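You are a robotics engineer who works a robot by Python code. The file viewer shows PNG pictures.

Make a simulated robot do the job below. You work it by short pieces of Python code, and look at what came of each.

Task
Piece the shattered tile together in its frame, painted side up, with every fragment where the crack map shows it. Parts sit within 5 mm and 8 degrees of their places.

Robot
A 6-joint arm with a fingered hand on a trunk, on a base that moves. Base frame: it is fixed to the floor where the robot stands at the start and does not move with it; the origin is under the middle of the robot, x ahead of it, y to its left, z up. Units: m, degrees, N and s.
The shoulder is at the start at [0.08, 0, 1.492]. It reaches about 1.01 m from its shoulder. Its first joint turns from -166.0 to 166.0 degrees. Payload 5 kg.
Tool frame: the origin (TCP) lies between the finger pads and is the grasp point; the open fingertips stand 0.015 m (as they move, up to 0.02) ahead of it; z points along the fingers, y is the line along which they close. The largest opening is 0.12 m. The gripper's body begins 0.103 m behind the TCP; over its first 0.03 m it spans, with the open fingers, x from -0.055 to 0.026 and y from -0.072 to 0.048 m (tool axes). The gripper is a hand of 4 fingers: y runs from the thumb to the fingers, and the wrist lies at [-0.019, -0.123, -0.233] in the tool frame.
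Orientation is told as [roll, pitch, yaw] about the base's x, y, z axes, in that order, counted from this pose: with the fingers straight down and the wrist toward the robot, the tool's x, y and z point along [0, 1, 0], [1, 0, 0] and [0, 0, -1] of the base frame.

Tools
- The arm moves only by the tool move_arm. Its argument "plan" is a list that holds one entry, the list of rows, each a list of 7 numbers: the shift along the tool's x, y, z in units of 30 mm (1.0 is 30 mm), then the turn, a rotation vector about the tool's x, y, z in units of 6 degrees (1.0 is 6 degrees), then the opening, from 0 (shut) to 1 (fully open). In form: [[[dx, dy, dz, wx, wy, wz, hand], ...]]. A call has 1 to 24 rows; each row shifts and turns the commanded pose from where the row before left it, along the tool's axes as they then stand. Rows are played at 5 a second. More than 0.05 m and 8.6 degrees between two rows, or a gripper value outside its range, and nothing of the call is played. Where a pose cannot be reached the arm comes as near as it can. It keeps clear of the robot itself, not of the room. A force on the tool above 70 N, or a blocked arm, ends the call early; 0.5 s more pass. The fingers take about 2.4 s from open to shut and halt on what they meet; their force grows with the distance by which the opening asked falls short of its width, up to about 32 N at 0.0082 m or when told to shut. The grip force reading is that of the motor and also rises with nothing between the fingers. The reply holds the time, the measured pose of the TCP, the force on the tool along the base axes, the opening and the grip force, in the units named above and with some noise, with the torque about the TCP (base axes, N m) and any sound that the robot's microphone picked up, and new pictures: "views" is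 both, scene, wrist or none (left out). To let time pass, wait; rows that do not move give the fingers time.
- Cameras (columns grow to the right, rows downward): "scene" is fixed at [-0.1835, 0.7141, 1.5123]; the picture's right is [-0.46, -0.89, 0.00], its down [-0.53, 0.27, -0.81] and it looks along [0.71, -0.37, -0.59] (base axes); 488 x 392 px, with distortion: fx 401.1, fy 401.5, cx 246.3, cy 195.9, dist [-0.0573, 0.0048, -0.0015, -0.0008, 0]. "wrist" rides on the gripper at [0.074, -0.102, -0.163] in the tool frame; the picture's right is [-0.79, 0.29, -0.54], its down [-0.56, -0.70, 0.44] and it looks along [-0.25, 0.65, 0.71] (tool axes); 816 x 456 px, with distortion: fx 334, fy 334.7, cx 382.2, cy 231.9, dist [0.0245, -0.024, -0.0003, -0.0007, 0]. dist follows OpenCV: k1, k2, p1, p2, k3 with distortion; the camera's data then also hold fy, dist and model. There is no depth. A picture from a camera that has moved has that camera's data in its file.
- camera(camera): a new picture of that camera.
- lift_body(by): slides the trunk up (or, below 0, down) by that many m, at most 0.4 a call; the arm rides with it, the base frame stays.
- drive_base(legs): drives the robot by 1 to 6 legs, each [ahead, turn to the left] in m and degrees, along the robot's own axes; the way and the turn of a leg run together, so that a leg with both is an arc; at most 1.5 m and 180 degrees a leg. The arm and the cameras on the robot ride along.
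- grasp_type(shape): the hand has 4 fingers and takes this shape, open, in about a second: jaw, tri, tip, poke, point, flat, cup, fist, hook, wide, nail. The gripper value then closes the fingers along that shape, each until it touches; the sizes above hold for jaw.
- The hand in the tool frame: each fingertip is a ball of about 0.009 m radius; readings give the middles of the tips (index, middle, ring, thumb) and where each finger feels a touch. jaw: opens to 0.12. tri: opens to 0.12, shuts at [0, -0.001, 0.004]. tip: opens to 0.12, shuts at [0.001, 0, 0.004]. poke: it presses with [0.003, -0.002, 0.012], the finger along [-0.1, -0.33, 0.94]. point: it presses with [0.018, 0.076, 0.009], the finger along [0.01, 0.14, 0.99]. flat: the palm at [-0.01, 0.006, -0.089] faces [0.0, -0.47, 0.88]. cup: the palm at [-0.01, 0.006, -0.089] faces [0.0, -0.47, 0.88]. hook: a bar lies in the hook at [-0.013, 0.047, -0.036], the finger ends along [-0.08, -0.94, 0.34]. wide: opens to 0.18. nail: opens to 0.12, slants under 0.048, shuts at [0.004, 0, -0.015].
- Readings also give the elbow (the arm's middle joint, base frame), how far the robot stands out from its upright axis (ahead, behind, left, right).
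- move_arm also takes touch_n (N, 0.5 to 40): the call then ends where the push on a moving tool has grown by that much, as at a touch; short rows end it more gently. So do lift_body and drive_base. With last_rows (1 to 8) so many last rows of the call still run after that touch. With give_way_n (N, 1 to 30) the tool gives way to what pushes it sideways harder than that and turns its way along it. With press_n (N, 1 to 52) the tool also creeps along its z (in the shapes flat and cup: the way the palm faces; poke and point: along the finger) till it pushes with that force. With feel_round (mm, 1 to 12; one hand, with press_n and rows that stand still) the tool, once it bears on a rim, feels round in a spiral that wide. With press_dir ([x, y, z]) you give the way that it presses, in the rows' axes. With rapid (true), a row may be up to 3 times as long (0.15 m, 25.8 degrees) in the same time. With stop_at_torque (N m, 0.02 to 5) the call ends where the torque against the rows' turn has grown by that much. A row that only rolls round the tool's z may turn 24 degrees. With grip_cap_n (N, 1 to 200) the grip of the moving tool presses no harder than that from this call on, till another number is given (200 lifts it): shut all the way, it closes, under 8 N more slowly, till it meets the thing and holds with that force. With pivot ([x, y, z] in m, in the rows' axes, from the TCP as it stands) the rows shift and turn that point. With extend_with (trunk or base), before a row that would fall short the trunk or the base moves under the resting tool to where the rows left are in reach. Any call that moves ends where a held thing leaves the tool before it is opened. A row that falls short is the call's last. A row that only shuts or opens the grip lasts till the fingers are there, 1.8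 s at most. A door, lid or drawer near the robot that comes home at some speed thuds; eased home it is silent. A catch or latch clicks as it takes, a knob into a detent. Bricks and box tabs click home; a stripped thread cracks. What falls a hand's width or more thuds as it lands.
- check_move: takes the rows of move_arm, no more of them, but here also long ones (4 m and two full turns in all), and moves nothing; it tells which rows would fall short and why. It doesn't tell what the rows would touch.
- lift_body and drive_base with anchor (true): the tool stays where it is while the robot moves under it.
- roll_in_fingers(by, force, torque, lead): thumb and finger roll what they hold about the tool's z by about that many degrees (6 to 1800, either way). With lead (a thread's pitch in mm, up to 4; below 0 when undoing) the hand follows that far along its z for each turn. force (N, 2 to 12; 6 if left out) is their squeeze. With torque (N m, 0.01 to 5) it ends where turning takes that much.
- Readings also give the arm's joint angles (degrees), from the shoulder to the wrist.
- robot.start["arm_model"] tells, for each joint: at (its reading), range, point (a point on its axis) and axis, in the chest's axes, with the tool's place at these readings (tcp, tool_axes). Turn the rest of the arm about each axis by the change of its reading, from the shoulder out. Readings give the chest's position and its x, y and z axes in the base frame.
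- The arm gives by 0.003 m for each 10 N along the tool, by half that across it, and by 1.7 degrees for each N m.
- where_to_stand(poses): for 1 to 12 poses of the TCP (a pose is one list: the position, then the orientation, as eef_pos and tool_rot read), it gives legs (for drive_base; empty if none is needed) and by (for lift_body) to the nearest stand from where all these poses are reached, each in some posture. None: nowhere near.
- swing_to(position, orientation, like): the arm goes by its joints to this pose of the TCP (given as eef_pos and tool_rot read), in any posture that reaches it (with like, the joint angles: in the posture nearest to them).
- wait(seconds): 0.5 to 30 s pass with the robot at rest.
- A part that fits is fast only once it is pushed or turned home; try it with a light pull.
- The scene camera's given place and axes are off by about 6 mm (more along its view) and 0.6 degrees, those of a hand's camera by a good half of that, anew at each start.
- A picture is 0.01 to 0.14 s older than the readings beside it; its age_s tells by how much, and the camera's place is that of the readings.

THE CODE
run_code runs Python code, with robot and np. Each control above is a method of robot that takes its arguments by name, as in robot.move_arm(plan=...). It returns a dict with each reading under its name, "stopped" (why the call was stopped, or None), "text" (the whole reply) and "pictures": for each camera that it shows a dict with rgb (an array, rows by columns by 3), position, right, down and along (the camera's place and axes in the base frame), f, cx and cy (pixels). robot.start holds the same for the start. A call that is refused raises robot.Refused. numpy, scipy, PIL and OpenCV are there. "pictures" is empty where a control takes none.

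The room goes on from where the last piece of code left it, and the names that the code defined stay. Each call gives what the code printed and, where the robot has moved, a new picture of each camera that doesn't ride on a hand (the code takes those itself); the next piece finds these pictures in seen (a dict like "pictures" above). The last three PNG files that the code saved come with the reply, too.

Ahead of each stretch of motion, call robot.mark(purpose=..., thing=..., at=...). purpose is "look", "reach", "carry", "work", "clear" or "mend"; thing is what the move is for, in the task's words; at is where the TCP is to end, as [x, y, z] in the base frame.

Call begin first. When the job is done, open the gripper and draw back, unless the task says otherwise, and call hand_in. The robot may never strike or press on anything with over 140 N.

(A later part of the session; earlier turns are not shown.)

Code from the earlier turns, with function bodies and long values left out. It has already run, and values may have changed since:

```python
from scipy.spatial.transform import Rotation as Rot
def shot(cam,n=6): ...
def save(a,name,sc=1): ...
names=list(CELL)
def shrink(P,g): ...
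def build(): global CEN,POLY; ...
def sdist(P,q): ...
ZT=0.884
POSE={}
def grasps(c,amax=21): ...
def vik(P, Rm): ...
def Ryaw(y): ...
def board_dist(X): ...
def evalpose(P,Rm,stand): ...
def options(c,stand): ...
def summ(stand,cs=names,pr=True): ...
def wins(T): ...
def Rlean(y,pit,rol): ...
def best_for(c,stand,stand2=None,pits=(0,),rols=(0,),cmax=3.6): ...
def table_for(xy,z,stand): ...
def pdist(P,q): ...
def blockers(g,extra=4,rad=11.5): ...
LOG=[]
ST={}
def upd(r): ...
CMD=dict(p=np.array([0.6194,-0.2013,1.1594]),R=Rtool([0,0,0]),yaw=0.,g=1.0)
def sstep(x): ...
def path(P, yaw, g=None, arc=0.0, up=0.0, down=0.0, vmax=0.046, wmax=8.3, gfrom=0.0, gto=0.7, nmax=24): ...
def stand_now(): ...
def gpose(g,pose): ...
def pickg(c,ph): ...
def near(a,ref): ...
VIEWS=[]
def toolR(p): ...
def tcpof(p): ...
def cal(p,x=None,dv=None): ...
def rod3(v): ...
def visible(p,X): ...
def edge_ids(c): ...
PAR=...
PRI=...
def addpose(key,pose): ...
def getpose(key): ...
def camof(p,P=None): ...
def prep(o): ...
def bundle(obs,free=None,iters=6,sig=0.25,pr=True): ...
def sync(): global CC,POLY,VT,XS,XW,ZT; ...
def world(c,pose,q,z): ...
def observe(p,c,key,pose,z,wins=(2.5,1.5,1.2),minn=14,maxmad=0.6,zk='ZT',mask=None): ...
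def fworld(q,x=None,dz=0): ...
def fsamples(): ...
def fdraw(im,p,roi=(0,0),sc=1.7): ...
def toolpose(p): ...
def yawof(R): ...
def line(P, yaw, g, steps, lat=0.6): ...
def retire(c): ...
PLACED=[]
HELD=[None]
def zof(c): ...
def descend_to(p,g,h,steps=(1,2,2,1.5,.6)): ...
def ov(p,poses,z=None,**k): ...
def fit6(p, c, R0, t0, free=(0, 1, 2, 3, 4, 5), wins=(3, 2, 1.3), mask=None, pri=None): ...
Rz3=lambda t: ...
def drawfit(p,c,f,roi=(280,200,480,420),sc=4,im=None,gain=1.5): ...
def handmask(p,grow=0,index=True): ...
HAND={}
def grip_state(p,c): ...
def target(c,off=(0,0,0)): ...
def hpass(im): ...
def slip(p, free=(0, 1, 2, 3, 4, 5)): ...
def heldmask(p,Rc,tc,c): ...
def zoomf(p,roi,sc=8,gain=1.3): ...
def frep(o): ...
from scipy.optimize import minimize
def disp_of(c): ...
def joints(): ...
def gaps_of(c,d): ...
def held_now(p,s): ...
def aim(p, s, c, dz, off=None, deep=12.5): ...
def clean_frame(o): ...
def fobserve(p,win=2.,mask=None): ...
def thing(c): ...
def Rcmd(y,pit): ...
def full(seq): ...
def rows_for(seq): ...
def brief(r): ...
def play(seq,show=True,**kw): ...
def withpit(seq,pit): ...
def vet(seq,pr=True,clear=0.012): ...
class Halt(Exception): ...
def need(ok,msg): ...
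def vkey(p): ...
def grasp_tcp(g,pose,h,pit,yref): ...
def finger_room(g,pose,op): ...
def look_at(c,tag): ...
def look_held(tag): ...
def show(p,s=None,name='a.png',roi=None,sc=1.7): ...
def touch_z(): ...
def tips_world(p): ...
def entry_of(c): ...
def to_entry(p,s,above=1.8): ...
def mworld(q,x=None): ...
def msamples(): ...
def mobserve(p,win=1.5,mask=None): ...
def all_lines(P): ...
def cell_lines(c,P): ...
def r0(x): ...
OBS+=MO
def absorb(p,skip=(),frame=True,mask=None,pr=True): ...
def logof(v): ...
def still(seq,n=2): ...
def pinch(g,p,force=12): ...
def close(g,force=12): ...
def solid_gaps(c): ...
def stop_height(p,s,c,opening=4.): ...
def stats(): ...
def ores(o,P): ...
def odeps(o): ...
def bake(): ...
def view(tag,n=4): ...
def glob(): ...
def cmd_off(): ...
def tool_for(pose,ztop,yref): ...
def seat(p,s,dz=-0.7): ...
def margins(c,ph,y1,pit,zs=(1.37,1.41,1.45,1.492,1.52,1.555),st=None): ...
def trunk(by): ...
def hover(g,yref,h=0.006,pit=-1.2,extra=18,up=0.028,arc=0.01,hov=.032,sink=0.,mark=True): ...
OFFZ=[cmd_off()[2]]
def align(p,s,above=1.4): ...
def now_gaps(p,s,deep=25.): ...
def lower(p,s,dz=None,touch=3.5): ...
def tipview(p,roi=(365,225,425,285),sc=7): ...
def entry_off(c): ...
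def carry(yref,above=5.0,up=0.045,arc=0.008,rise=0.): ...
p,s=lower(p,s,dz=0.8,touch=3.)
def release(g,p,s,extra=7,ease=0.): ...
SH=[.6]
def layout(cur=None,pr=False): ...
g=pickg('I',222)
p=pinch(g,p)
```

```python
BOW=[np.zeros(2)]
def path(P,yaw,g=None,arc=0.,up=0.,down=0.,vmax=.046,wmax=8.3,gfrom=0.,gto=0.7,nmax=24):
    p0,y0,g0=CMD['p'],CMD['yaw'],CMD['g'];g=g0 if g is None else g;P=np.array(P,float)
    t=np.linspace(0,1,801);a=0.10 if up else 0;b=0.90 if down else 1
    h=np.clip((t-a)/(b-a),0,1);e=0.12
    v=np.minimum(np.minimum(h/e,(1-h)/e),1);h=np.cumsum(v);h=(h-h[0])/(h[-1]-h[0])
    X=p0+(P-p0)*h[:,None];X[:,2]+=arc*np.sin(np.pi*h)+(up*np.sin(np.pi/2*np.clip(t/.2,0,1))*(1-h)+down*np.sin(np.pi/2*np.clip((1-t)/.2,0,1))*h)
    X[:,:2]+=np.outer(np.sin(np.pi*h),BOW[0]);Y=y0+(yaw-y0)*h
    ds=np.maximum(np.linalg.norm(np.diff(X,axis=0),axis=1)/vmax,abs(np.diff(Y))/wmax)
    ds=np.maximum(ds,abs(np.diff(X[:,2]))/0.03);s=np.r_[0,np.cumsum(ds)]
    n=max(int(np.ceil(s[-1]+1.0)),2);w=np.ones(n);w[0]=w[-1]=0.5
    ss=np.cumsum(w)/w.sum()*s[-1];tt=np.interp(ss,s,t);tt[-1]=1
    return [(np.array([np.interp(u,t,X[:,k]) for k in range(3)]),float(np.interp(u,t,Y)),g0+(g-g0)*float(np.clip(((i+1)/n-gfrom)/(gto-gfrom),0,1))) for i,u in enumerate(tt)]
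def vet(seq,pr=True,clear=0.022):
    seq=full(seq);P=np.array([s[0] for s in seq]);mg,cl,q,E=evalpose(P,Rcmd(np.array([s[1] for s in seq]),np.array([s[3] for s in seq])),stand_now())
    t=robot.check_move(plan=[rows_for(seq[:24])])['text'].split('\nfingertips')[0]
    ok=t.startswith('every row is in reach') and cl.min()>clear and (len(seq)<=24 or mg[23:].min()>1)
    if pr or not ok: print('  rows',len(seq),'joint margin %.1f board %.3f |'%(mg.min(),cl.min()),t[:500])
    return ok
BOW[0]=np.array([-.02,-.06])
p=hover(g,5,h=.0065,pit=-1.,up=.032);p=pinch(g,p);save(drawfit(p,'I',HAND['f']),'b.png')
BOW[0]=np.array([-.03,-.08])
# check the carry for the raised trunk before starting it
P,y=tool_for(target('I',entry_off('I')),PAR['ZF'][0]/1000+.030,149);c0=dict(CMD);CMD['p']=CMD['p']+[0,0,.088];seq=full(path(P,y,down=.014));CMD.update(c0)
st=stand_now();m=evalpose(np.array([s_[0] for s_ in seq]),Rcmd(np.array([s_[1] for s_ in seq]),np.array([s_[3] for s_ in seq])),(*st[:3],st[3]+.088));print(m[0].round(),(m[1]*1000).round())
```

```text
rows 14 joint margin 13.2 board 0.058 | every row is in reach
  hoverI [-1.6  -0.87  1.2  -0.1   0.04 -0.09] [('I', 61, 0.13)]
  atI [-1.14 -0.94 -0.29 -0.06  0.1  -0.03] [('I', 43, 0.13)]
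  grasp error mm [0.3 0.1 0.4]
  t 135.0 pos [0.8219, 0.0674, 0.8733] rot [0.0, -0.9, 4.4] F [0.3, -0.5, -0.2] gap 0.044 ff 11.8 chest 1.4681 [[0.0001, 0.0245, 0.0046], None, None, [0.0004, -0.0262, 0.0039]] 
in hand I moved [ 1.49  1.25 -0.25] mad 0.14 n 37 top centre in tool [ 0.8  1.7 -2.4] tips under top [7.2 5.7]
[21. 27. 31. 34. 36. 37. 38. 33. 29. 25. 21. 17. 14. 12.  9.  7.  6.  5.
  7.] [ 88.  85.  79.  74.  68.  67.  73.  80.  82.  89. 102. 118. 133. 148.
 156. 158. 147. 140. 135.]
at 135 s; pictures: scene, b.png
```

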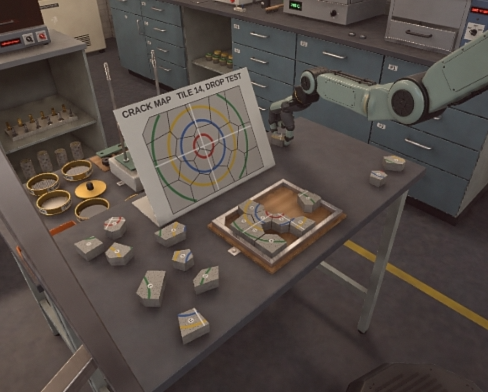

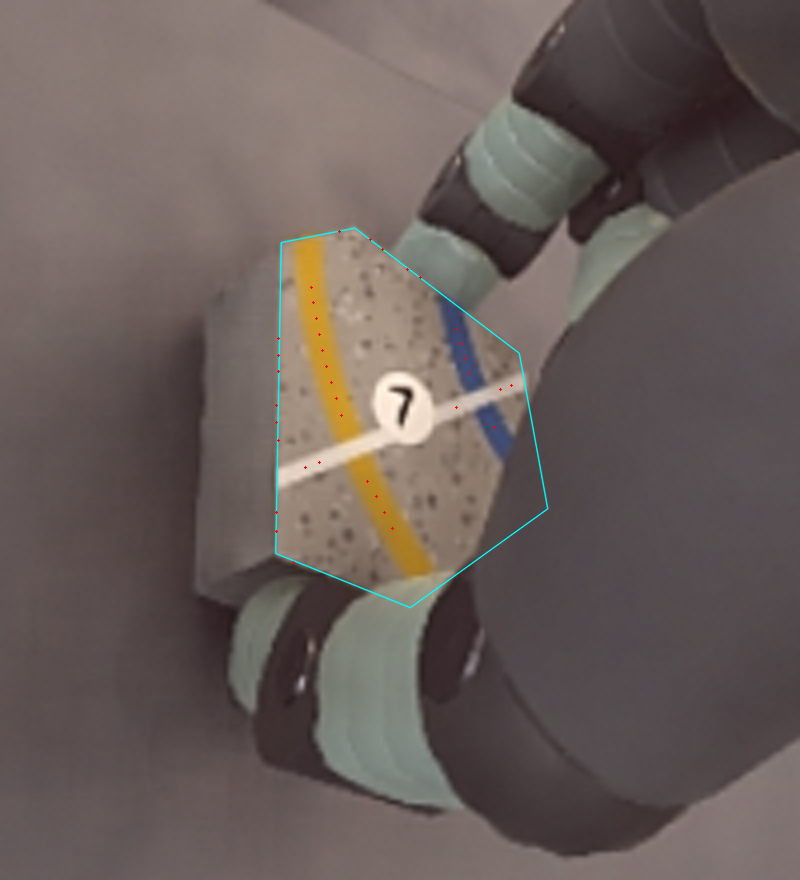

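```python
def tie(p,p0,sd=(.25,.04)):
    k=vkey(p);c0=camof(p0);c1=cal(p);m=np.r_[(c0['position']-c1['position'])*1000,Rot.from_matrix(c0['R']@c1['R'].T).as_rotvec(degrees=True)];PAR[k][:]=m;PRI[k]=(m.copy(),np.array([sd[0]]*3+[sd[1]]*3))
def face_resid(c,Rt_,tt,T):
    # distance of each touch point outside the piece's side faces, mm
    q=(T-tt)@Rt_[:,:2]*1000/(1+PAR['sc'][0]/100)+CEN[c];return sdist(shrink(POLY[c],PAR['gap'][0]),q)
for i,v in enumerate(VIEWS):
    if not v['tag'].startswith('grip'): continue
    c=v['tag'][4:];j=[k for k,(cm,r) in enumerate(LOG) if np.allclose(r['eef_pos'],v['tcp'],atol=1e-6)][-1];T=np.array([LOG[j][1]['touch'][0],LOG[j][1]['touch'][3]])
    key=[o['key'] for o in OBS if o['p'] is VIEWS[i-1] and o['c']==c][0]
    if c in 'IJ': tie(v,VIEWS[i-1])
    f=fit6(v,c,Rz3(getpose(key)[2]),np.r_[getpose(key)[:2],ZT],(0,1,5),mask=handmask(v,index=False),wins=(4,2.5,1.5,1.2));tp,Rt=toolpose(v);fr_=face_resid(c,Rt.T@f['R'],Rt.T@(f['t']-tp),T)
    print(c,'moved',f['x'][[0,1,5]].round(2),'resid',fr_.round(2),'shift',round((fr_[0]-fr_[1])/2,2),'z',round((Rt.T@(f['t']-tp))[2]*1000,1),'view change',((tp-toolpose(VIEWS[i-1])[0])*1000).round(1))
```

```text
M moved [-0.21 -0.37 -0.15] resid [-0.76  0.81] shift -0.79 z -3.9 view change [ 0.  -0.1 -0.5]
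B moved [-0.65 -0.35  0.24] resid [0.11 0.58] shift -0.23 z -2.2 view change [-0.2 -0.4 -0.3]
F moved [-0.66 -0.23  0.72] resid [0.02 0.9 ] shift -0.44 z -3.3 view change [-0.3  0.  -0.4]
G moved [-0.27 -0.04 -0.73] resid [0.39 0.09] shift 0.15 z -2.0 view change [-0.2  0.  -0.2]
K moved [ 0.14 -0.39 -0.95] resid [-0.38  0.68] shift -0.53 z -0.8 view change [-0.   0.1 -0.2]
Q moved [-0.05  0.32  0.1 ] resid [0.3  0.19] shift 0.05 z 0.0 view change [-0.2 -0.1 -0.8]
S moved [-0.38  0.16  0.11] resid [-0.43  1.65] shift -1.04 z -2.1 view change [-0.6 -0.3 -0.9]
J moved [0.26 0.44 0.02] resid [0.03 0.56] shift -0.26 z -0.3 view change [ 0. -0.  0.]
I moved [ 0.06  0.13 -0.2 ] resid [0.14 0.53] shift -0.2 z -2.7 view change [ 0. -0.  0.]
at 135 s; pictures: none, as the robot has not moved
```

```python
def tie(p,p0,sd=(.35,.05)):
    k=vkey(p);c0=camof(p0);c1=cal(p);m=np.r_[(c0['position']-c1['position'])*1000+[-.1,-.1,-.3],Rot.from_matrix(c0['R']@c1['R'].T).as_rotvec(degrees=True)];PAR[k][:]=m;PRI[k]=(m.copy(),np.array([sd[0]]*3+[sd[1]]*3))
def close(g,force=12):
    c=g['c'];p0=VIEWS[-1];r=play([(CMD['p'],CMD['yaw'],0.)],grip_cap_n=force);p=view('grip'+c);tie(p,p0);HELD[0]=c;absorb(p,pr=False,mask=None);f=grip_state(p,c)
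    need(r['finger_force']>force*.6 and abs(r['finger_gap']*1000-g['w'])<8 and f['mad']<.5,'grip doubtful');return p
tie(p,VIEWS[-2]);grip_state(p,'I')
p,s=carry(149,rise=.088,above=5);BOW[0]=np.zeros(2);aim(p,s,'I',0,entry_off('I'));stop_height(p,s,'I');print(now_gaps(p,s));show(p,s)
```

```text
in hand I moved [-0.23  0.14 -0.18] mad 0.11 n 37 top centre in tool [ 1.1  1.3 -3. ] tips under top [7.8 6.3]
  trunk 1.4681 -> 1.557 [0.8218, 0.0662, 0.9612] 
  rows 21 joint margin 5.2 board 0.067 | every row is in reach
  preI slip [ 0.    0.27  0.48  0.42 -0.49  0.19] rms 0.031 [ 0.41 -0.25 -0.63  0.01 -0.07  0.04] [('J', 60, 0.2), ('S', 40, 0.1), ('frame', 139, 0.12)]
  held: off by [0.31 0.84] mm 0.32 deg; top 30.4 over seat; tilt [-0.4 -0.3]
  tips under top [6.5 6.8] must stop 0.0 mm above seat None
(array([-0. ,  0.1, -0.3]), {'J': [2.1, 1.9]}, 'dz 30.4')
at 141 s; pictures: scene, a.png
```

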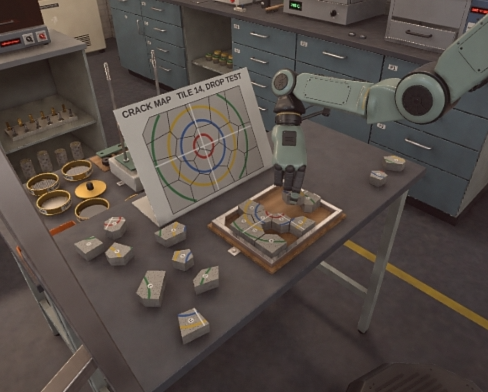

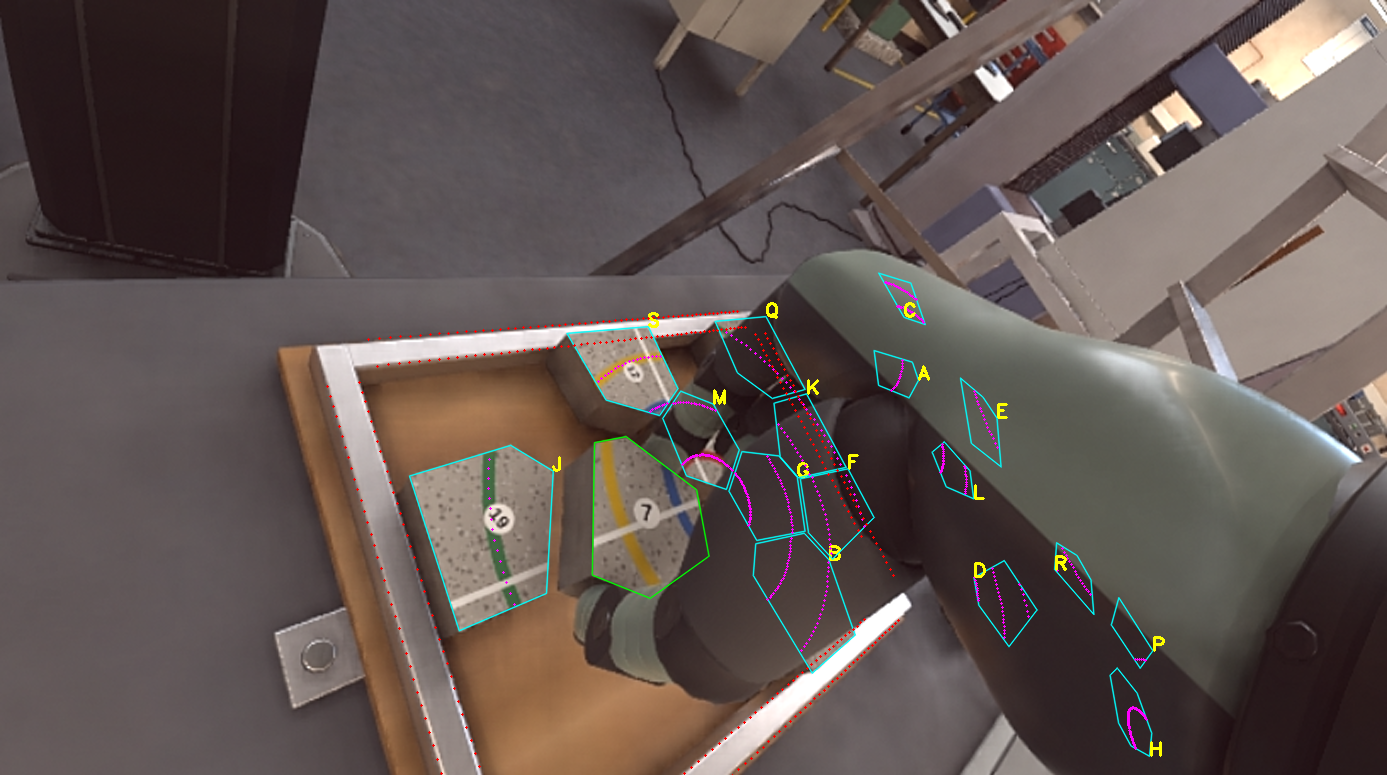

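```python
p,s=lower(p,s,dz=-0.3);show(p,s)
```

```text
tips under top [6.5 6.8] must stop 0.0 mm above seat None
  entry [-0.7  0.5 -0. ] {'J': [2.8, 2.8]} final [ 1.1 -0.4 -0. ] {'J': [0.8, 0.8]}
  held: off by [0.31 0.84] mm 0.32 deg; top 30.4 over seat; tilt [-0.4 -0.3]
  held: off by [-0.03 -1.16] mm 0.32 deg; top 30.4 over seat; tilt [-0.4 -0.3]
  t 144.1 pos [0.4965, 0.231, 0.8826] rot [-0.1, -1.0, 149.0] F [-0.4, -0.2, -0.4] gap 0.0439 ff 11.6 chest 1.5566 [[0.0011, 0.0243, 0.0049], None, None, [0.0012, -0.0263, 0.0033]] 
  downI slip [ 0.01  0.19  0.37  0.41 -0.15  0.19] rms 0.030 [-0.3   0.22 -0.62 -0.03 -0.04 -0.02] [('C', 26, 0.25), ('J', 51, 0.16), ('S', 33, 0.11), ('frame', 143, 0.17)]
  held: off by [-0.4  -0.27] mm -0.12 deg; top -0.1 over seat; tilt [-0.2  0. ]
  now (array([1. , 0.1, 0.1]), {'J': [1.1, 1.1]}, 'dz -0.1')
at 144 s; pictures: scene, a.png
```

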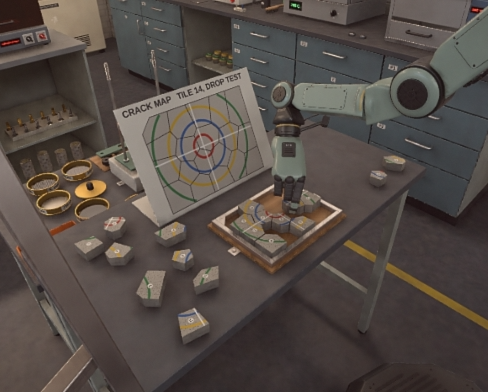

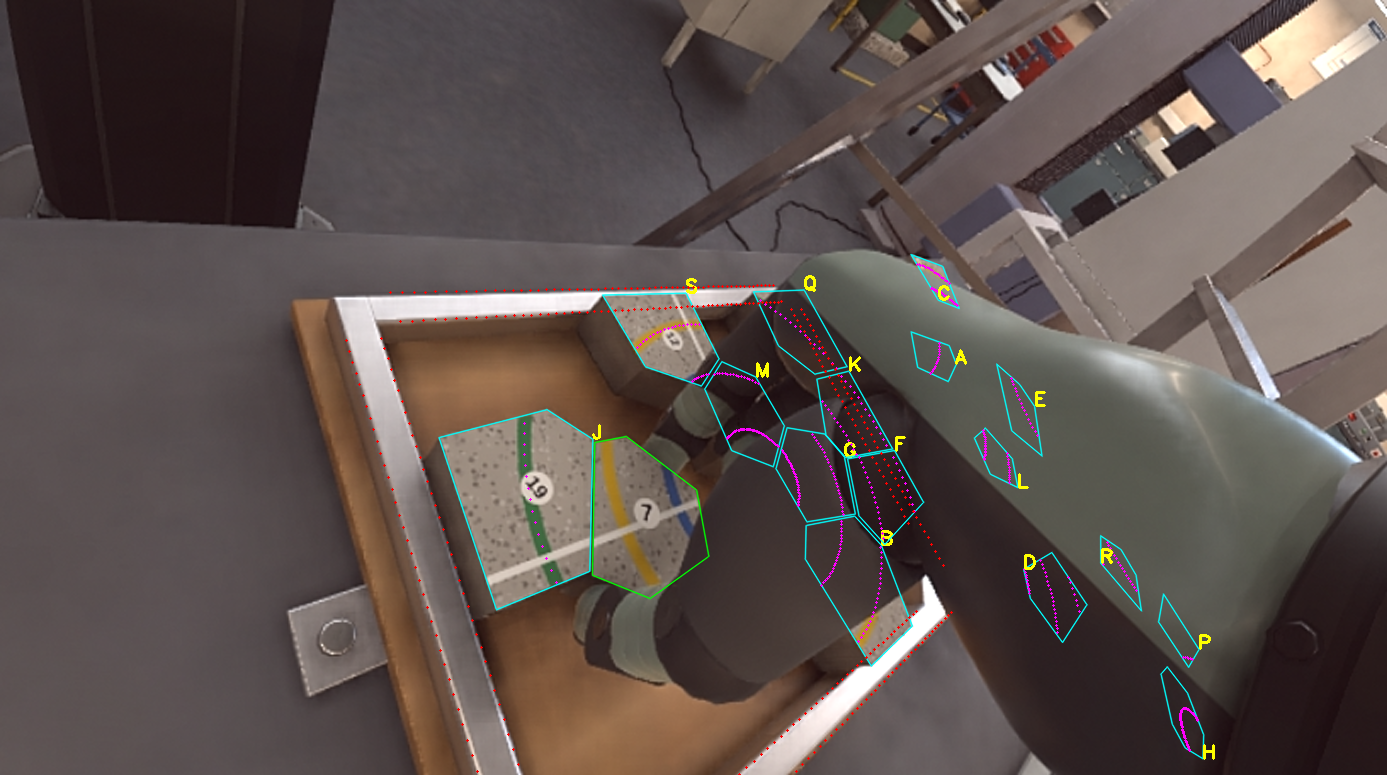

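```python
p=release(g,p,s,7);glob();OFFZ[0]=cmd_off()[2]
def hover(g,yref,h=0.006,pit=-1.2,extra=18,up=0.028,arc=0.01,hov=.032,sink=0.):
    c=g['c'];g.update(h=h,pit=pit);room=finger_room(g,POSE[c],g['w']+extra);need(room[0]>2,'no finger room %s'%(room,))
    P,y=grasp_tcp(g,POSE[c],h,pit,yref);off=np.r_[OFFXY,OFFZ[0]]
    for wm in (8.3,9.5,10.5,11.5,13):
        seq=withpit(path(P+off+[0,0,hov+sink],y,(g['w']+extra)/120,up=up,down=0 if sink else 0.012,arc=arc,gfrom=.25,gto=.8,wmax=wm),pit);seq=seq if sink else still(seq,1)
        if len(seq)<=24: break
    need(vet(seq),'path to hover')
    robot.mark(purpose='reach',thing=thing(c),at=P.round(3).tolist());r=play(seq,False,**(dict(rapid=True) if wm>8.4 else {}));need(not r['stopped'],'stopped')
    if sink: trunk(-sink)
    return look_at(c,'hover')
OFFXY=np.zeros(2)
def pinch(g,p,force=12):
    c=g['c'];tp,Rt=toolpose(p);P,y=grasp_tcp(g,POSE[c],g['h'],g['pit'],CMD['yaw'])
    seq=line(CMD['p']+P-tp,CMD['yaw']+near(y-yawof(Rt),0),CMD['g'],[1,1.7,1.2,.4,.1]);need(vet(seq,False),'descent')
    r=play(seq,False);need(not r['stopped'],'stopped');p=look_at(c,'at');tp,Rt=toolpose(p);P,y=grasp_tcp(g,POSE[c],g['h'],g['pit'],CMD['yaw']);print('  grasp error mm',((P-tp)*1000).round(1))
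    need(abs(P-tp).max()<.0022 and (tp-P)[2]<g['h']-.002,'off');return close(g,force)
g=pickg('N',124);margins('N',124,-81,-1,zs=(1.556,))
p=hover(g,-81,h=.0065,pit=-1.);p=pinch(g,p);save(drawfit(p,'N',HAND['f']),'b.png')
p,s=carry(51,above=5);aim(p,s,'N',0,entry_off('N'));stop_height(p,s,'N');print(now_gaps(p,s),gaps_of('N',entry_off('N')));show(p,s)
```

```text
t 145.6 pos [0.4962, 0.2309, 0.8826] rot [0.0, -1.0, 149.0] F [-0.4, -0.6, -0.1] gap 0.0575 ff 0.1 chest 1.5566  
  free fit [ 0.1 -0.2  0.2 -0.2  0.   0. ] mad 0.12 n 46
  rests at [1.21 0.14 0.16] held [1.  0.1 0.1] aim [ 1.13 -0.39 -0.02] mad 0.12 {'J': [0.9, 1.0]}
  XW [ 2.02  4.01 -0.76 -0.33 -0.05  0.01] ZT [876.2] ZF [885.] sc [-0.4] fr [475.42 285.33 -73.37 870.41] {'M': [0.3, -0.5, -0.1], 'B': [1.4, -0.7, 0.3], 'F': [-0.4, 0.7, -0.0], 'G': [0.2, -0.2, -0.5], 'K': [0.7, 1.0, 0.3], 'Q': [0.1, -0.6, 0.1], 'S': [0.5, -1.0, -0.3], 'J': [0.1, -0.7, 0.1], 'I': [1.2, 0.2, 0.2]}
  least gap of the open places {'A': 1.3, 'H': 1.1, 'C': 1.3, 'D': 1.3, 'E': 1.1, 'L': 1.5, 'N': 1.4, 'O': 1.3, 'P': 1.4, 'R': 1.4}
N 124 pit -1 cost 1.7 [(-81, [21], 215), (51, [44], 151)]
  rows 23 joint margin 8.7 board 0.128 | every row is in reach
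  hoverN [-0.15  0.43 -0.14  0.08  0.03 -0.06] [('N', 35, 0.16), ('O', 63, 0.13)]
  atN [-0.35  0.02  0.32  0.    0.07  0.01] [('N', 38, 0.18), ('O', 60, 0.16)]
  grasp error mm [-0.3 -0.6  0.1]
  t 153.5 pos [0.4895, -0.062, 0.8742] rot [-0.1, -1.1, -80.5] F [-0.7, 0.0, -0.7] gap 0.0365 ff 12.3 chest 1.5565 [[0.0025, 0.0195, 0.0049], None, None, [0.0016, -0.0239, 0.0029]] 
in hand N moved [0.07 1.26 0.78] mad 0.18 n 28 top centre in tool [ 3.8 -2.2 -3. ] tips under top [8.4 6.2]
  rows 21 joint margin 21.2 board 0.162 | every row is in reach
  preN slip [ 0.15  0.41  1.03 -0.14 -1.07 -0.11] rms 0.029 [-0.44 -0.41 -0.19 -0.1  -0.08  0.06] [('A', 26, 0.19), ('B', 61, 0.15), ('D', 63, 0.1), ('F', 61, 0.17), ('G', 56, 0.21), ('H', 40, 0.1), ('K', 52, 0.26), ('L', 45, 0.13), ('M', 31, 0.11), ('Q', 55, 0.22), ('S', 55, 0.18), ('frame', 158, 0.16), ('map', 310, 0.11)]
  held: off by [ 0.51 -0.39] mm 0.0 deg; top 29.1 over seat; tilt [-1.1  0.9]
  tips under top [6.5 5.8] must stop 0.0 mm above seat None
(array([ 0.9, -0.8,  0. ]), {'I': [2.2, 2.3], 'M': [2.0, 2.0], 'S': [1.7, 1.9]}, 'dz 29.1') {'I': [1.9, 2.0], 'M': [2.3, 2.2], 'S': [2.0, 2.2]}
at 158 s; pictures: scene, b.png, a.png
```

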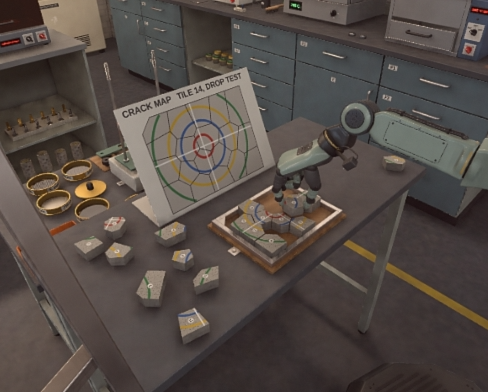

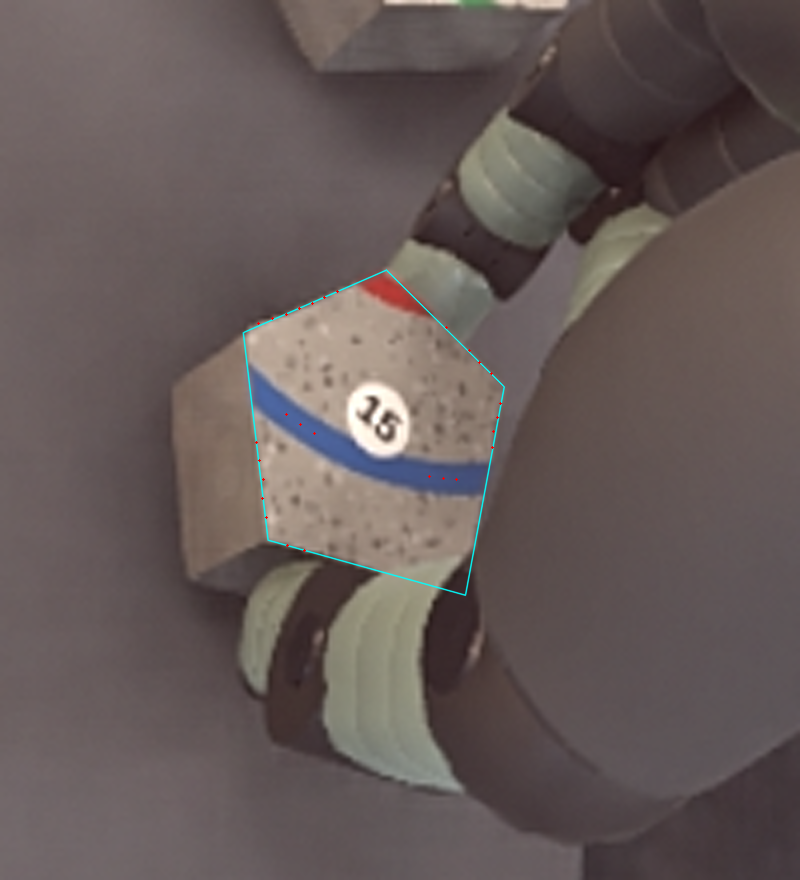

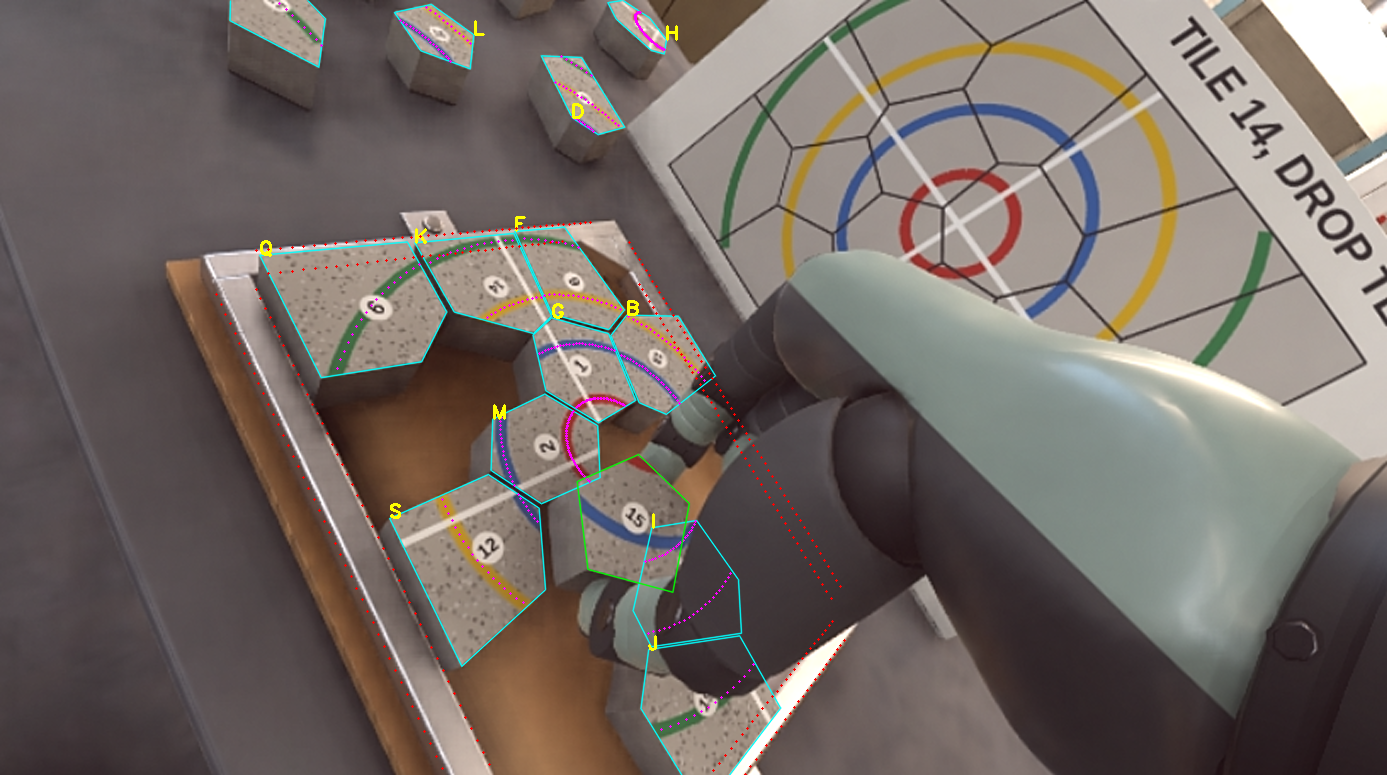

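```python
SH[0]=.4
p,s=lower(p,s,dz=-0.3);show(p,s)
```

```text
tips under top [6.5 5.8] must stop 0.0 mm above seat None
  entry [ 1.1 -0.6  0. ] {'I': [1.9, 2.0], 'M': [2.3, 2.2], 'S': [2.0, 2.2]} final [ 0.5 -0.7  0.1] {'I': [2.5, 2.6], 'M': [1.7, 1.6], 'S': [1.6, 1.8]}
  held: off by [ 0.51 -0.39] mm 0.0 deg; top 29.1 over seat; tilt [-1.1  0.9]
  held: off by [0.19 0.2 ] mm 0.08 deg; top 29.1 over seat; tilt [-1.1  0.9]
  t 160.9 pos [0.46, 0.2535, 0.8829] rot [-0.3, -1.0, 49.8] F [0.0, -0.5, -1.1] gap 0.0358 ff 12.0 chest 1.5576 [[0.0028, 0.0199, 0.005], None, None, [0.002, -0.0234, 0.0047]] 
  downN slip [ 0.38  0.63  1.11 -0.31 -0.95  0.24] rms 0.025 [ 0.5   0.04  0.12  0.09  0.02 -0.09] [('B', 51, 0.12), ('D', 63, 0.11), ('F', 66, 0.22), ('G', 56, 0.17), ('H', 14, 0.09), ('K', 52, 0.27), ('M', 32, 0.1), ('Q', 74, 0.32), ('S', 50, 0.24), ('frame', 161, 0.17), ('map', 296, 0.11)]
  held: off by [ 0.31 -0.27] mm 0.54 deg; top -0.2 over seat; tilt [-1.1  0.6]
  now (array([ 0.1, -1. , -0.4]), {'I': [2.8, 3.2], 'M': [1.2, 1.4], 'S': [1.4, 1.3]}, 'dz -0.2')
at 161 s; pictures: scene, a.png
```

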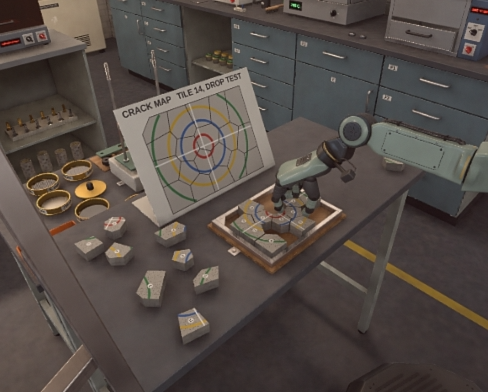

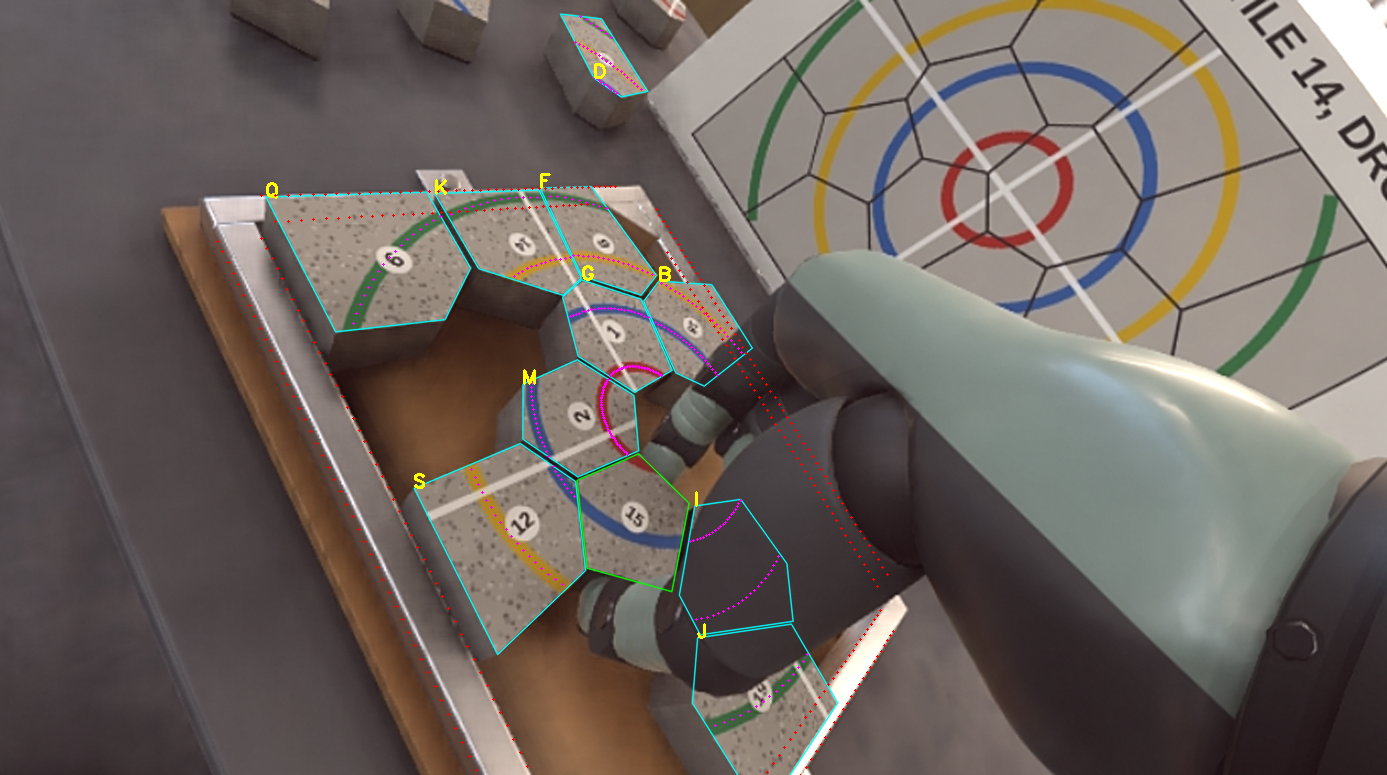

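```python
p=release(g,p,s,7);glob();OFFZ[0]=cmd_off()[2]
g=pickg('O',178);print(g)
p=hover(g,-28,h=.004,pit=-3.);p=pinch(g,p);save(drawfit(p,'O',HAND['f']),'b.png')
p,s=carry(105,above=5);aim(p,s,'O',0,entry_off('O'));stop_height(p,s,'O');print(now_gaps(p,s),gaps_of('O',entry_off('O')));show(p,s)
```

```text
t 162.3 pos [0.46, 0.2536, 0.8828] rot [-0.3, -1.0, 49.8] F [0.1, 0.0, 0.1] gap 0.0479 ff 0.1 chest 1.5576  
  free fit [ 0.4  0.1 -0.5  0.9  0.3  0. ] mad 0.15 n 30
  rests at [ 0.06 -1.8  -0.48] held [ 0.1 -1.  -0.4] aim [ 0.49 -0.74  0.11] mad 0.24 {'I': [3.3, 3.8], 'M': [1.1, 1.3], 'S': [0.6, 0.5]}
  XW [ 2.01  4.09 -0.74 -0.34 -0.06  0.  ] ZT [876.2] ZF [885.] sc [-0.36] fr [475.42 285.34 -73.37 870.41] {'M': [0.3, -0.4, -0.2], 'B': [1.5, -0.6, 0.3], 'F': [-0.4, 0.7, -0.0], 'G': [0.2, -0.2, -0.6], 'K': [0.7, 1.0, 0.4], 'Q': [0.1, -0.6, 0.1], 'S': [0.5, -1.1, -0.3], 'J': [0.1, -0.8, 0.1], 'I': [1.1, 0.2, 0.2], 'N': [0.0, -1.8, -0.5]}
  least gap of the open places {'A': 1.3, 'H': 1.2, 'C': 1.3, 'D': 1.3, 'E': 1.1, 'L': 1.6, 'O': 1.2, 'P': 1.4, 'R': 1.4}
{'c': 'O', 'ph': 178, 'mid': array([-1.53408056, -3.9488669 ]), 'w': np.float64(42.990808645944036), 'an': np.float64(11.743817295452818), 'off': np.float64(2.2084800505985847), 'mg': np.float64(8.625390580073434), 'cost': np.float64(1.3806920929872344), 'ed': (np.int64(0), np.int64(2))}
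  rows 13 joint margin 37.9 board 0.156 | every row is in reach
  hoverO [-0.03  0.25  0.27  0.01 -0.03  0.  ] [('O', 50, 0.15)]
  atO [-0.16 -0.58  0.19 -0.02 -0.01 -0.01] [('O', 37, 0.11)]
  grasp error mm [ 0.9 -0.2 -0.9]
  t 167.8 pos [0.5335, -0.1567, 0.878] rot [0.1, -3.2, -28.1] F [0.3, -0.1, -0.2] gap 0.0378 ff 12.5 chest 1.5575 [[-0.0006, 0.0209, 0.005], None, None, [-0.0015, -0.0239, 0.0043]] 
in hand O moved [-1.13  0.22 -0.3 ] mad 0.17 n 36 top centre in tool [-4.1 -2.6  0.7] tips under top [4.2 2.4]
  rows 21 joint margin 19.1 board 0.210 | every row is in reach
  preO slip [-0.61 -0.29 -0.09 -0.96  1.04 -0.61] rms 0.027 [-0.85  0.05  0.23  0.08 -0.04  0.01] [('A', 58, 0.16), ('C', 79, 0.11), ('E', 91, 0.16), ('J', 22, 0.19), ('Q', 65, 0.11), ('S', 27, 0.23), ('frame', 121, 0.14)]
  held: off by [0.15 0.19] mm -0.37 deg; top 28.7 over seat; tilt [ 1.3 -0.6]
  tips under top [3.2 4.7] must stop 12.8 mm above seat ('S', 'I')
(array([ 0.7, -1.5,  0.3]), {'I': [3.1, 3.1], 'J': [1.6, 1.5], 'N': [1.9, 1.4], 'S': [1.4, 1.8], 'wall': [0.6, 0.8]}, 'dz 28.7') {'I': [2.7, 2.7], 'J': [1.1, 1.2], 'N': [1.6, 1.3], 'S': [1.6, 1.8], 'wall': [1.2, 1.1]}
at 172 s; pictures: scene, b.png, a.png
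```

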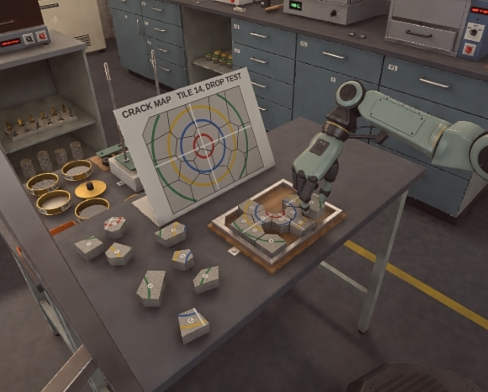

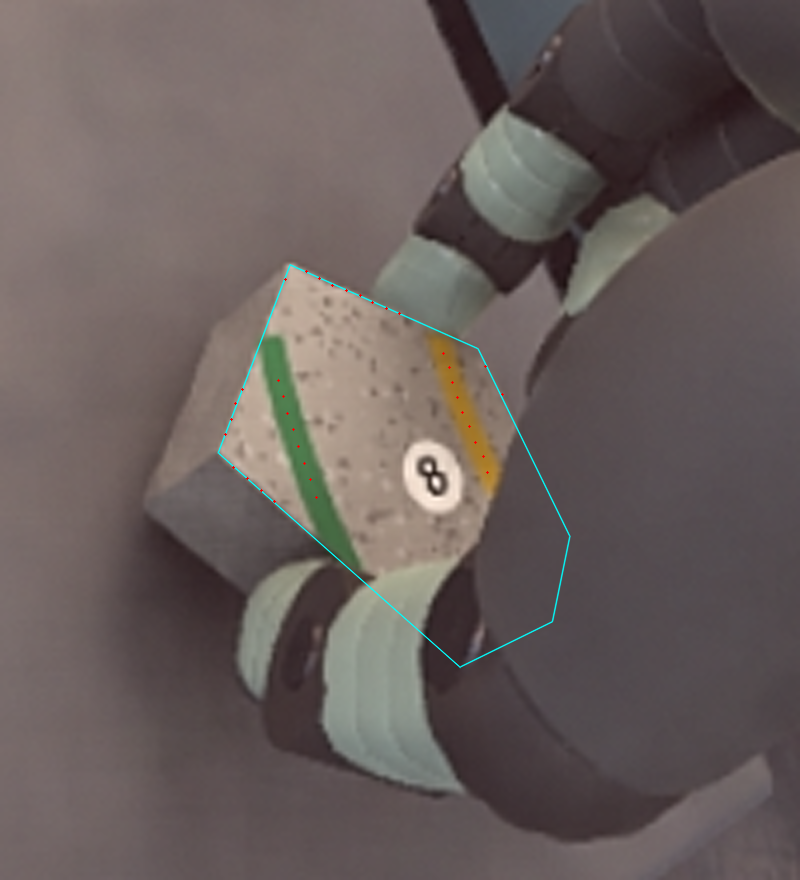

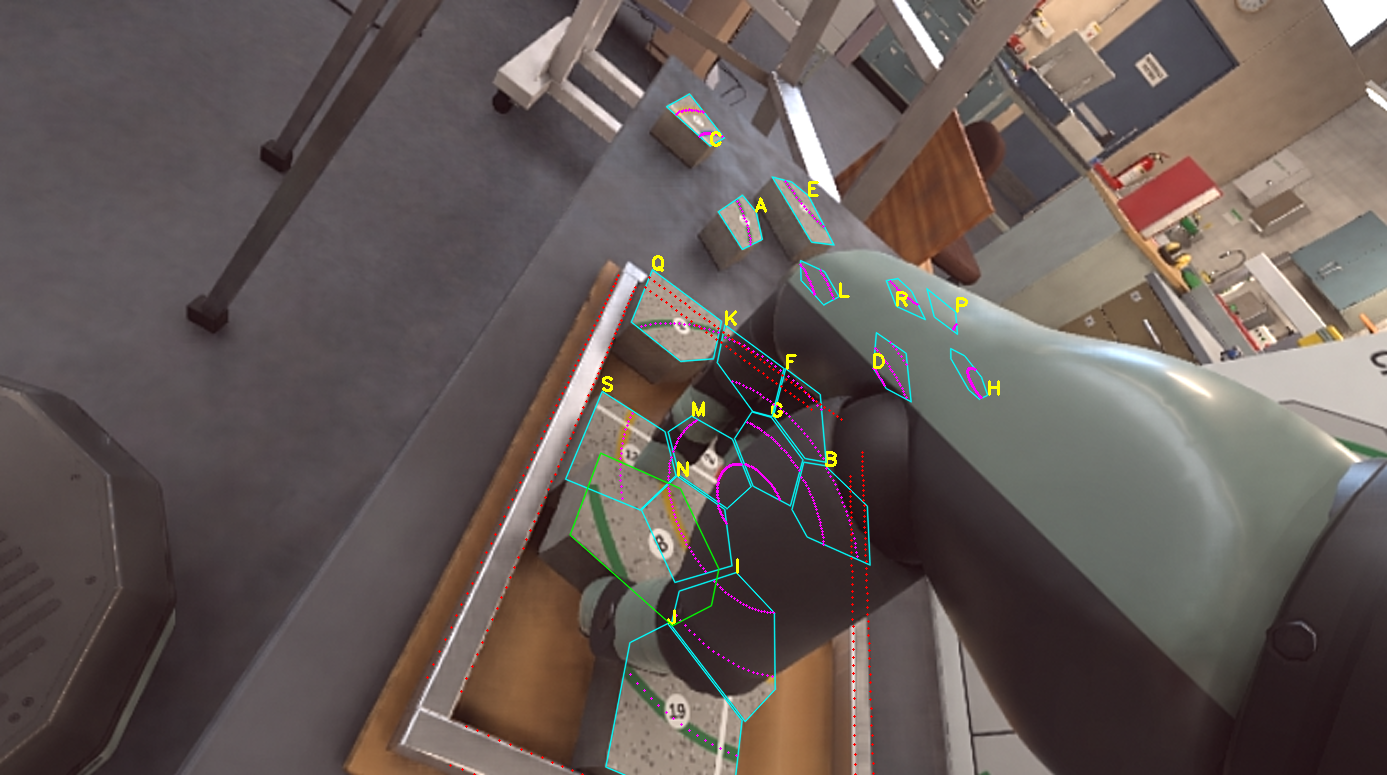

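```python
DROP=[True]
def solid_gaps(c):
    L,_,J=layout(c);x=np.concatenate([L[n] for n in names]);i=names.index(c);A=[];g0=[];W=[]
    for row,g_,a,b in J:
        if c in(a,b):
            o=b if a==c else a
            if o in PLACED or o=='wall': A.append(row[3*i:3*i+3]);g0.append(g_+row@x);W.append(o=='wall')
    return L[c],np.array(A).reshape(-1,3),np.array(g0),np.array(W)
def entry_off(c):
    d,A,g0,W=solid_gaps(c)
    if not len(A): return d
    f=lambda y:np.exp(-(g0+A@y+W*1.2-2.)/.5).sum()+.2*(y[:2]@y[:2])+.5*y[2]**2
    return d+minimize(f,np.zeros(3)).x
def layout(cur=None,pr=False):
    J=joints();A=np.array([j[0] for j in J]);g0=np.array([j[1] for j in J]);x=np.zeros(57);fr_=np.ones(57,bool)
    for c in PLACED:
        i=names.index(c);x[3*i:3*i+3]=disp_of(c);fr_[3*i:3*i+3]=False
    sh=np.array([(0. if cur not in j[2:] else (-.1 if DROP[0] else SH[0]) if j[3]=='wall' else SH[0] if (j[2] in PLACED or j[3] in PLACED) else 0.) for j in J])
    def f(y):
        xx=x.copy();xx[fr_]=y;e=np.exp(-(g0+A@xx+sh-1.5)/.5);return e.sum()+.02*(y*y).sum(),(-(e@A)/.5)[fr_]+.04*y
    if fr_.any(): x[fr_]=minimize(f,x[fr_],jac=True,method='L-BFGS-B').x
    gaps=g0+A@x
    if pr:
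        d={}
        for j,gp in zip(J,gaps):
            for c in j[2:]:
                if c not in PLACED and c!='wall': d[c]=min(d.get(c,9),float(round(gp,1)))
        print('  least gap of the open places',d)
    return dict(zip(names,x.reshape(-1,3))),gaps,J
_aim=aim
def lower(p,s,dz=None,touch=3.):
    c=HELD[0];e=entry_of(c);st=stop_height(p,s,c);dz=(st+.2 if st>0.2 else -0.3) if dz is None else dz
    d1=entry_off(c);d2=layout(c)[0][c];print('  entry',d1.round(1),gaps_of(c,d1),'final',d2.round(1),gaps_of(c,d2))
    R,t=held_now(p,s);z=t[2]*1000-PAR['ZF'][0];P1,y1=aim(p,s,c,0,d1,deep=25);P2,y2=aim(p,s,c,0,d2,deep=18 if dz>5 else 12.5)
    zs=[z-(1.2 if z>e+2.2 else .5)]
    while zs[-1]>dz+1e-6:
        u=zs[-1];stp=(1.2 if u<e+3 else min(4.5,u-e-1.7)) if u>e-1.5 else min(3.5,max(1.,(u-dz)/3));zs.append(u-stp if u-stp>dz+.6 else dz)
    hi=max(e-2.5,dz+3);lo=max(dz+4,hi-8);seq=[]
    for u in zs:
        w=float(np.clip((hi-u)/max(hi-lo,1e-3),0,1));seq.append((P1+(P2-P1)*w+[0,0,u/1000],y1+(y2-y1)*w,0.))
    r=play(still(seq,1),touch_n=touch);p,s=look_held('down');aim(p,s,c,0);print('  now',now_gaps(p,s,20));return p,s
p,s=lower(p,s,dz=12.5,touch=2.5);print(ST['r'].get('mean force'));show(p,s)
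```

```text
tips under top [3.2 4.7] must stop 12.8 mm above seat ('S', 'I')
  entry [ 1.  -1.8  0. ] {'I': [3.4, 3.4], 'J': [1.5, 1.5], 'N': [2.3, 1.9], 'S': [1.7, 1.9], 'wall': [0.4, 0.4]} final [ 0.4 -0.7 -0.2] {'I': [2.3, 2.4], 'J': [1.1, 1.2], 'N': [1.1, 0.9], 'S': [1.4, 1.4], 'wall': [1.6, 1.4]}
  held: off by [-0.19 -0.34] mm -0.26 deg; top 28.7 over seat; tilt [ 1.3 -0.6]
  held: off by [0.5  0.59] mm -0.51 deg; top 28.7 over seat; tilt [ 1.3 -0.6]
  t 175.3 pos [0.4286, 0.2167, 0.9018] rot [0.2, -3.0, 104.5] F [-0.4, -1.2, -0.3] gap 0.0368 ff 11.7 chest 1.5575 [[-0.0008, 0.0208, 0.0047], None, None, [-0.0014, -0.0245, 0.0038]] STOP stopped in row 12: the force on the tool changed by as much as was asked; the commanded pose now lies on the row's line, as far along as the tool got
  downO slip [-0.38 -0.35  0.03 -1.26  1.24 -0.14] rms 0.027 [ 1.1  -0.19 -0.14 -0.04 -0.08  0.08] [('A', 58, 0.11), ('C', 79, 0.12), ('E', 92, 0.13), ('J', 18, 0.24), ('Q', 64, 0.14), ('S', 25, 0.21), ('frame', 118, 0.14)]
  held: off by [-0.03  0.57] mm -0.0 deg; top 14.5 over seat; tilt [ 1.5 -0.8]
  now (array([ 0.8, -1. , -0.2]), {'I': [2.6, 2.7], 'J': [1.0, 1.2], 'N': [1.5, 1.4], 'S': [1.7, 1.8], 'wall': [1.3, 1.1]}, 'dz 14.5')
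None
at 175 s; pictures: scene, a.png
```

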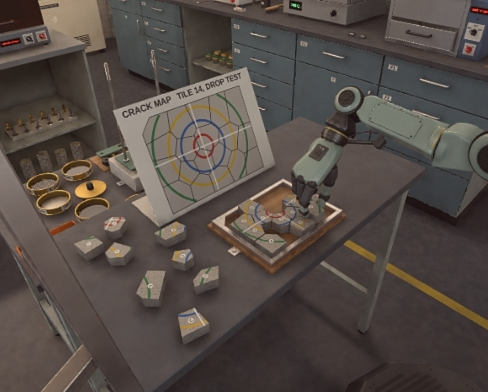

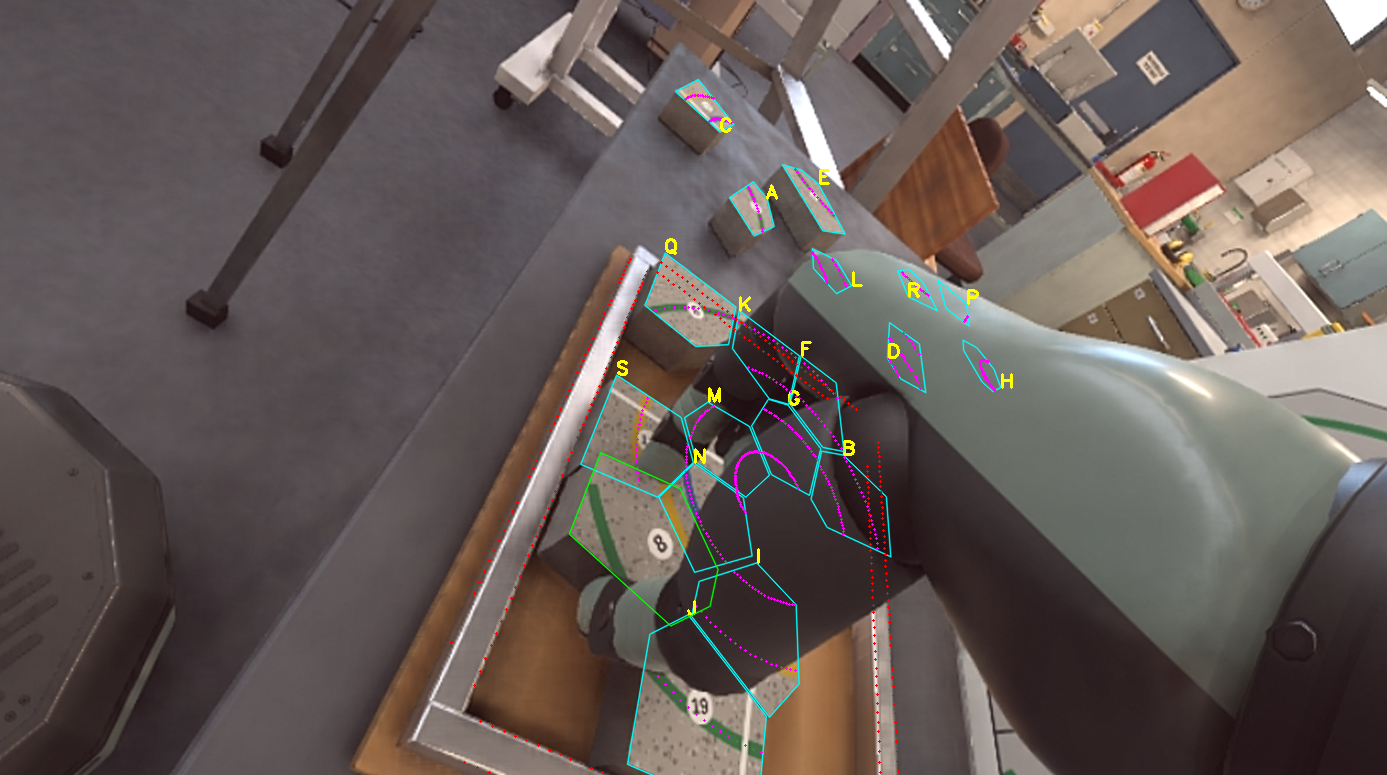

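```python
NBZ=2.5
p=release(g,p,s,6,1.1);show(p);Sx=shot('scene',8);save(Sx['rgb'][160:275,205:350]*1.5,'b.png',8)
```

```text
t 176.8 pos [0.4271, 0.217, 0.9022] rot [0.2, -3.0, 104.5] F [0.4, 0.0, 0.0] gap 0.0488 ff 0.1 chest 1.5575  
  free fit [-0.   0.1 -0.1 -0.1  0.2  0.3] mad 0.12 n 46
  rests at [1.19 0.33 0.03] held [ 0.9 -0.8 -0.2] aim [ 0.37 -0.72 -0.22] mad 0.16 {'I': [1.3, 1.3], 'J': [-0.1, -0.1], 'N': [1.0, 0.7], 'S': [2.3, 2.5], 'wall': [2.5, 2.5]}
at 177 s; pictures: scene, a.png, b.png
```

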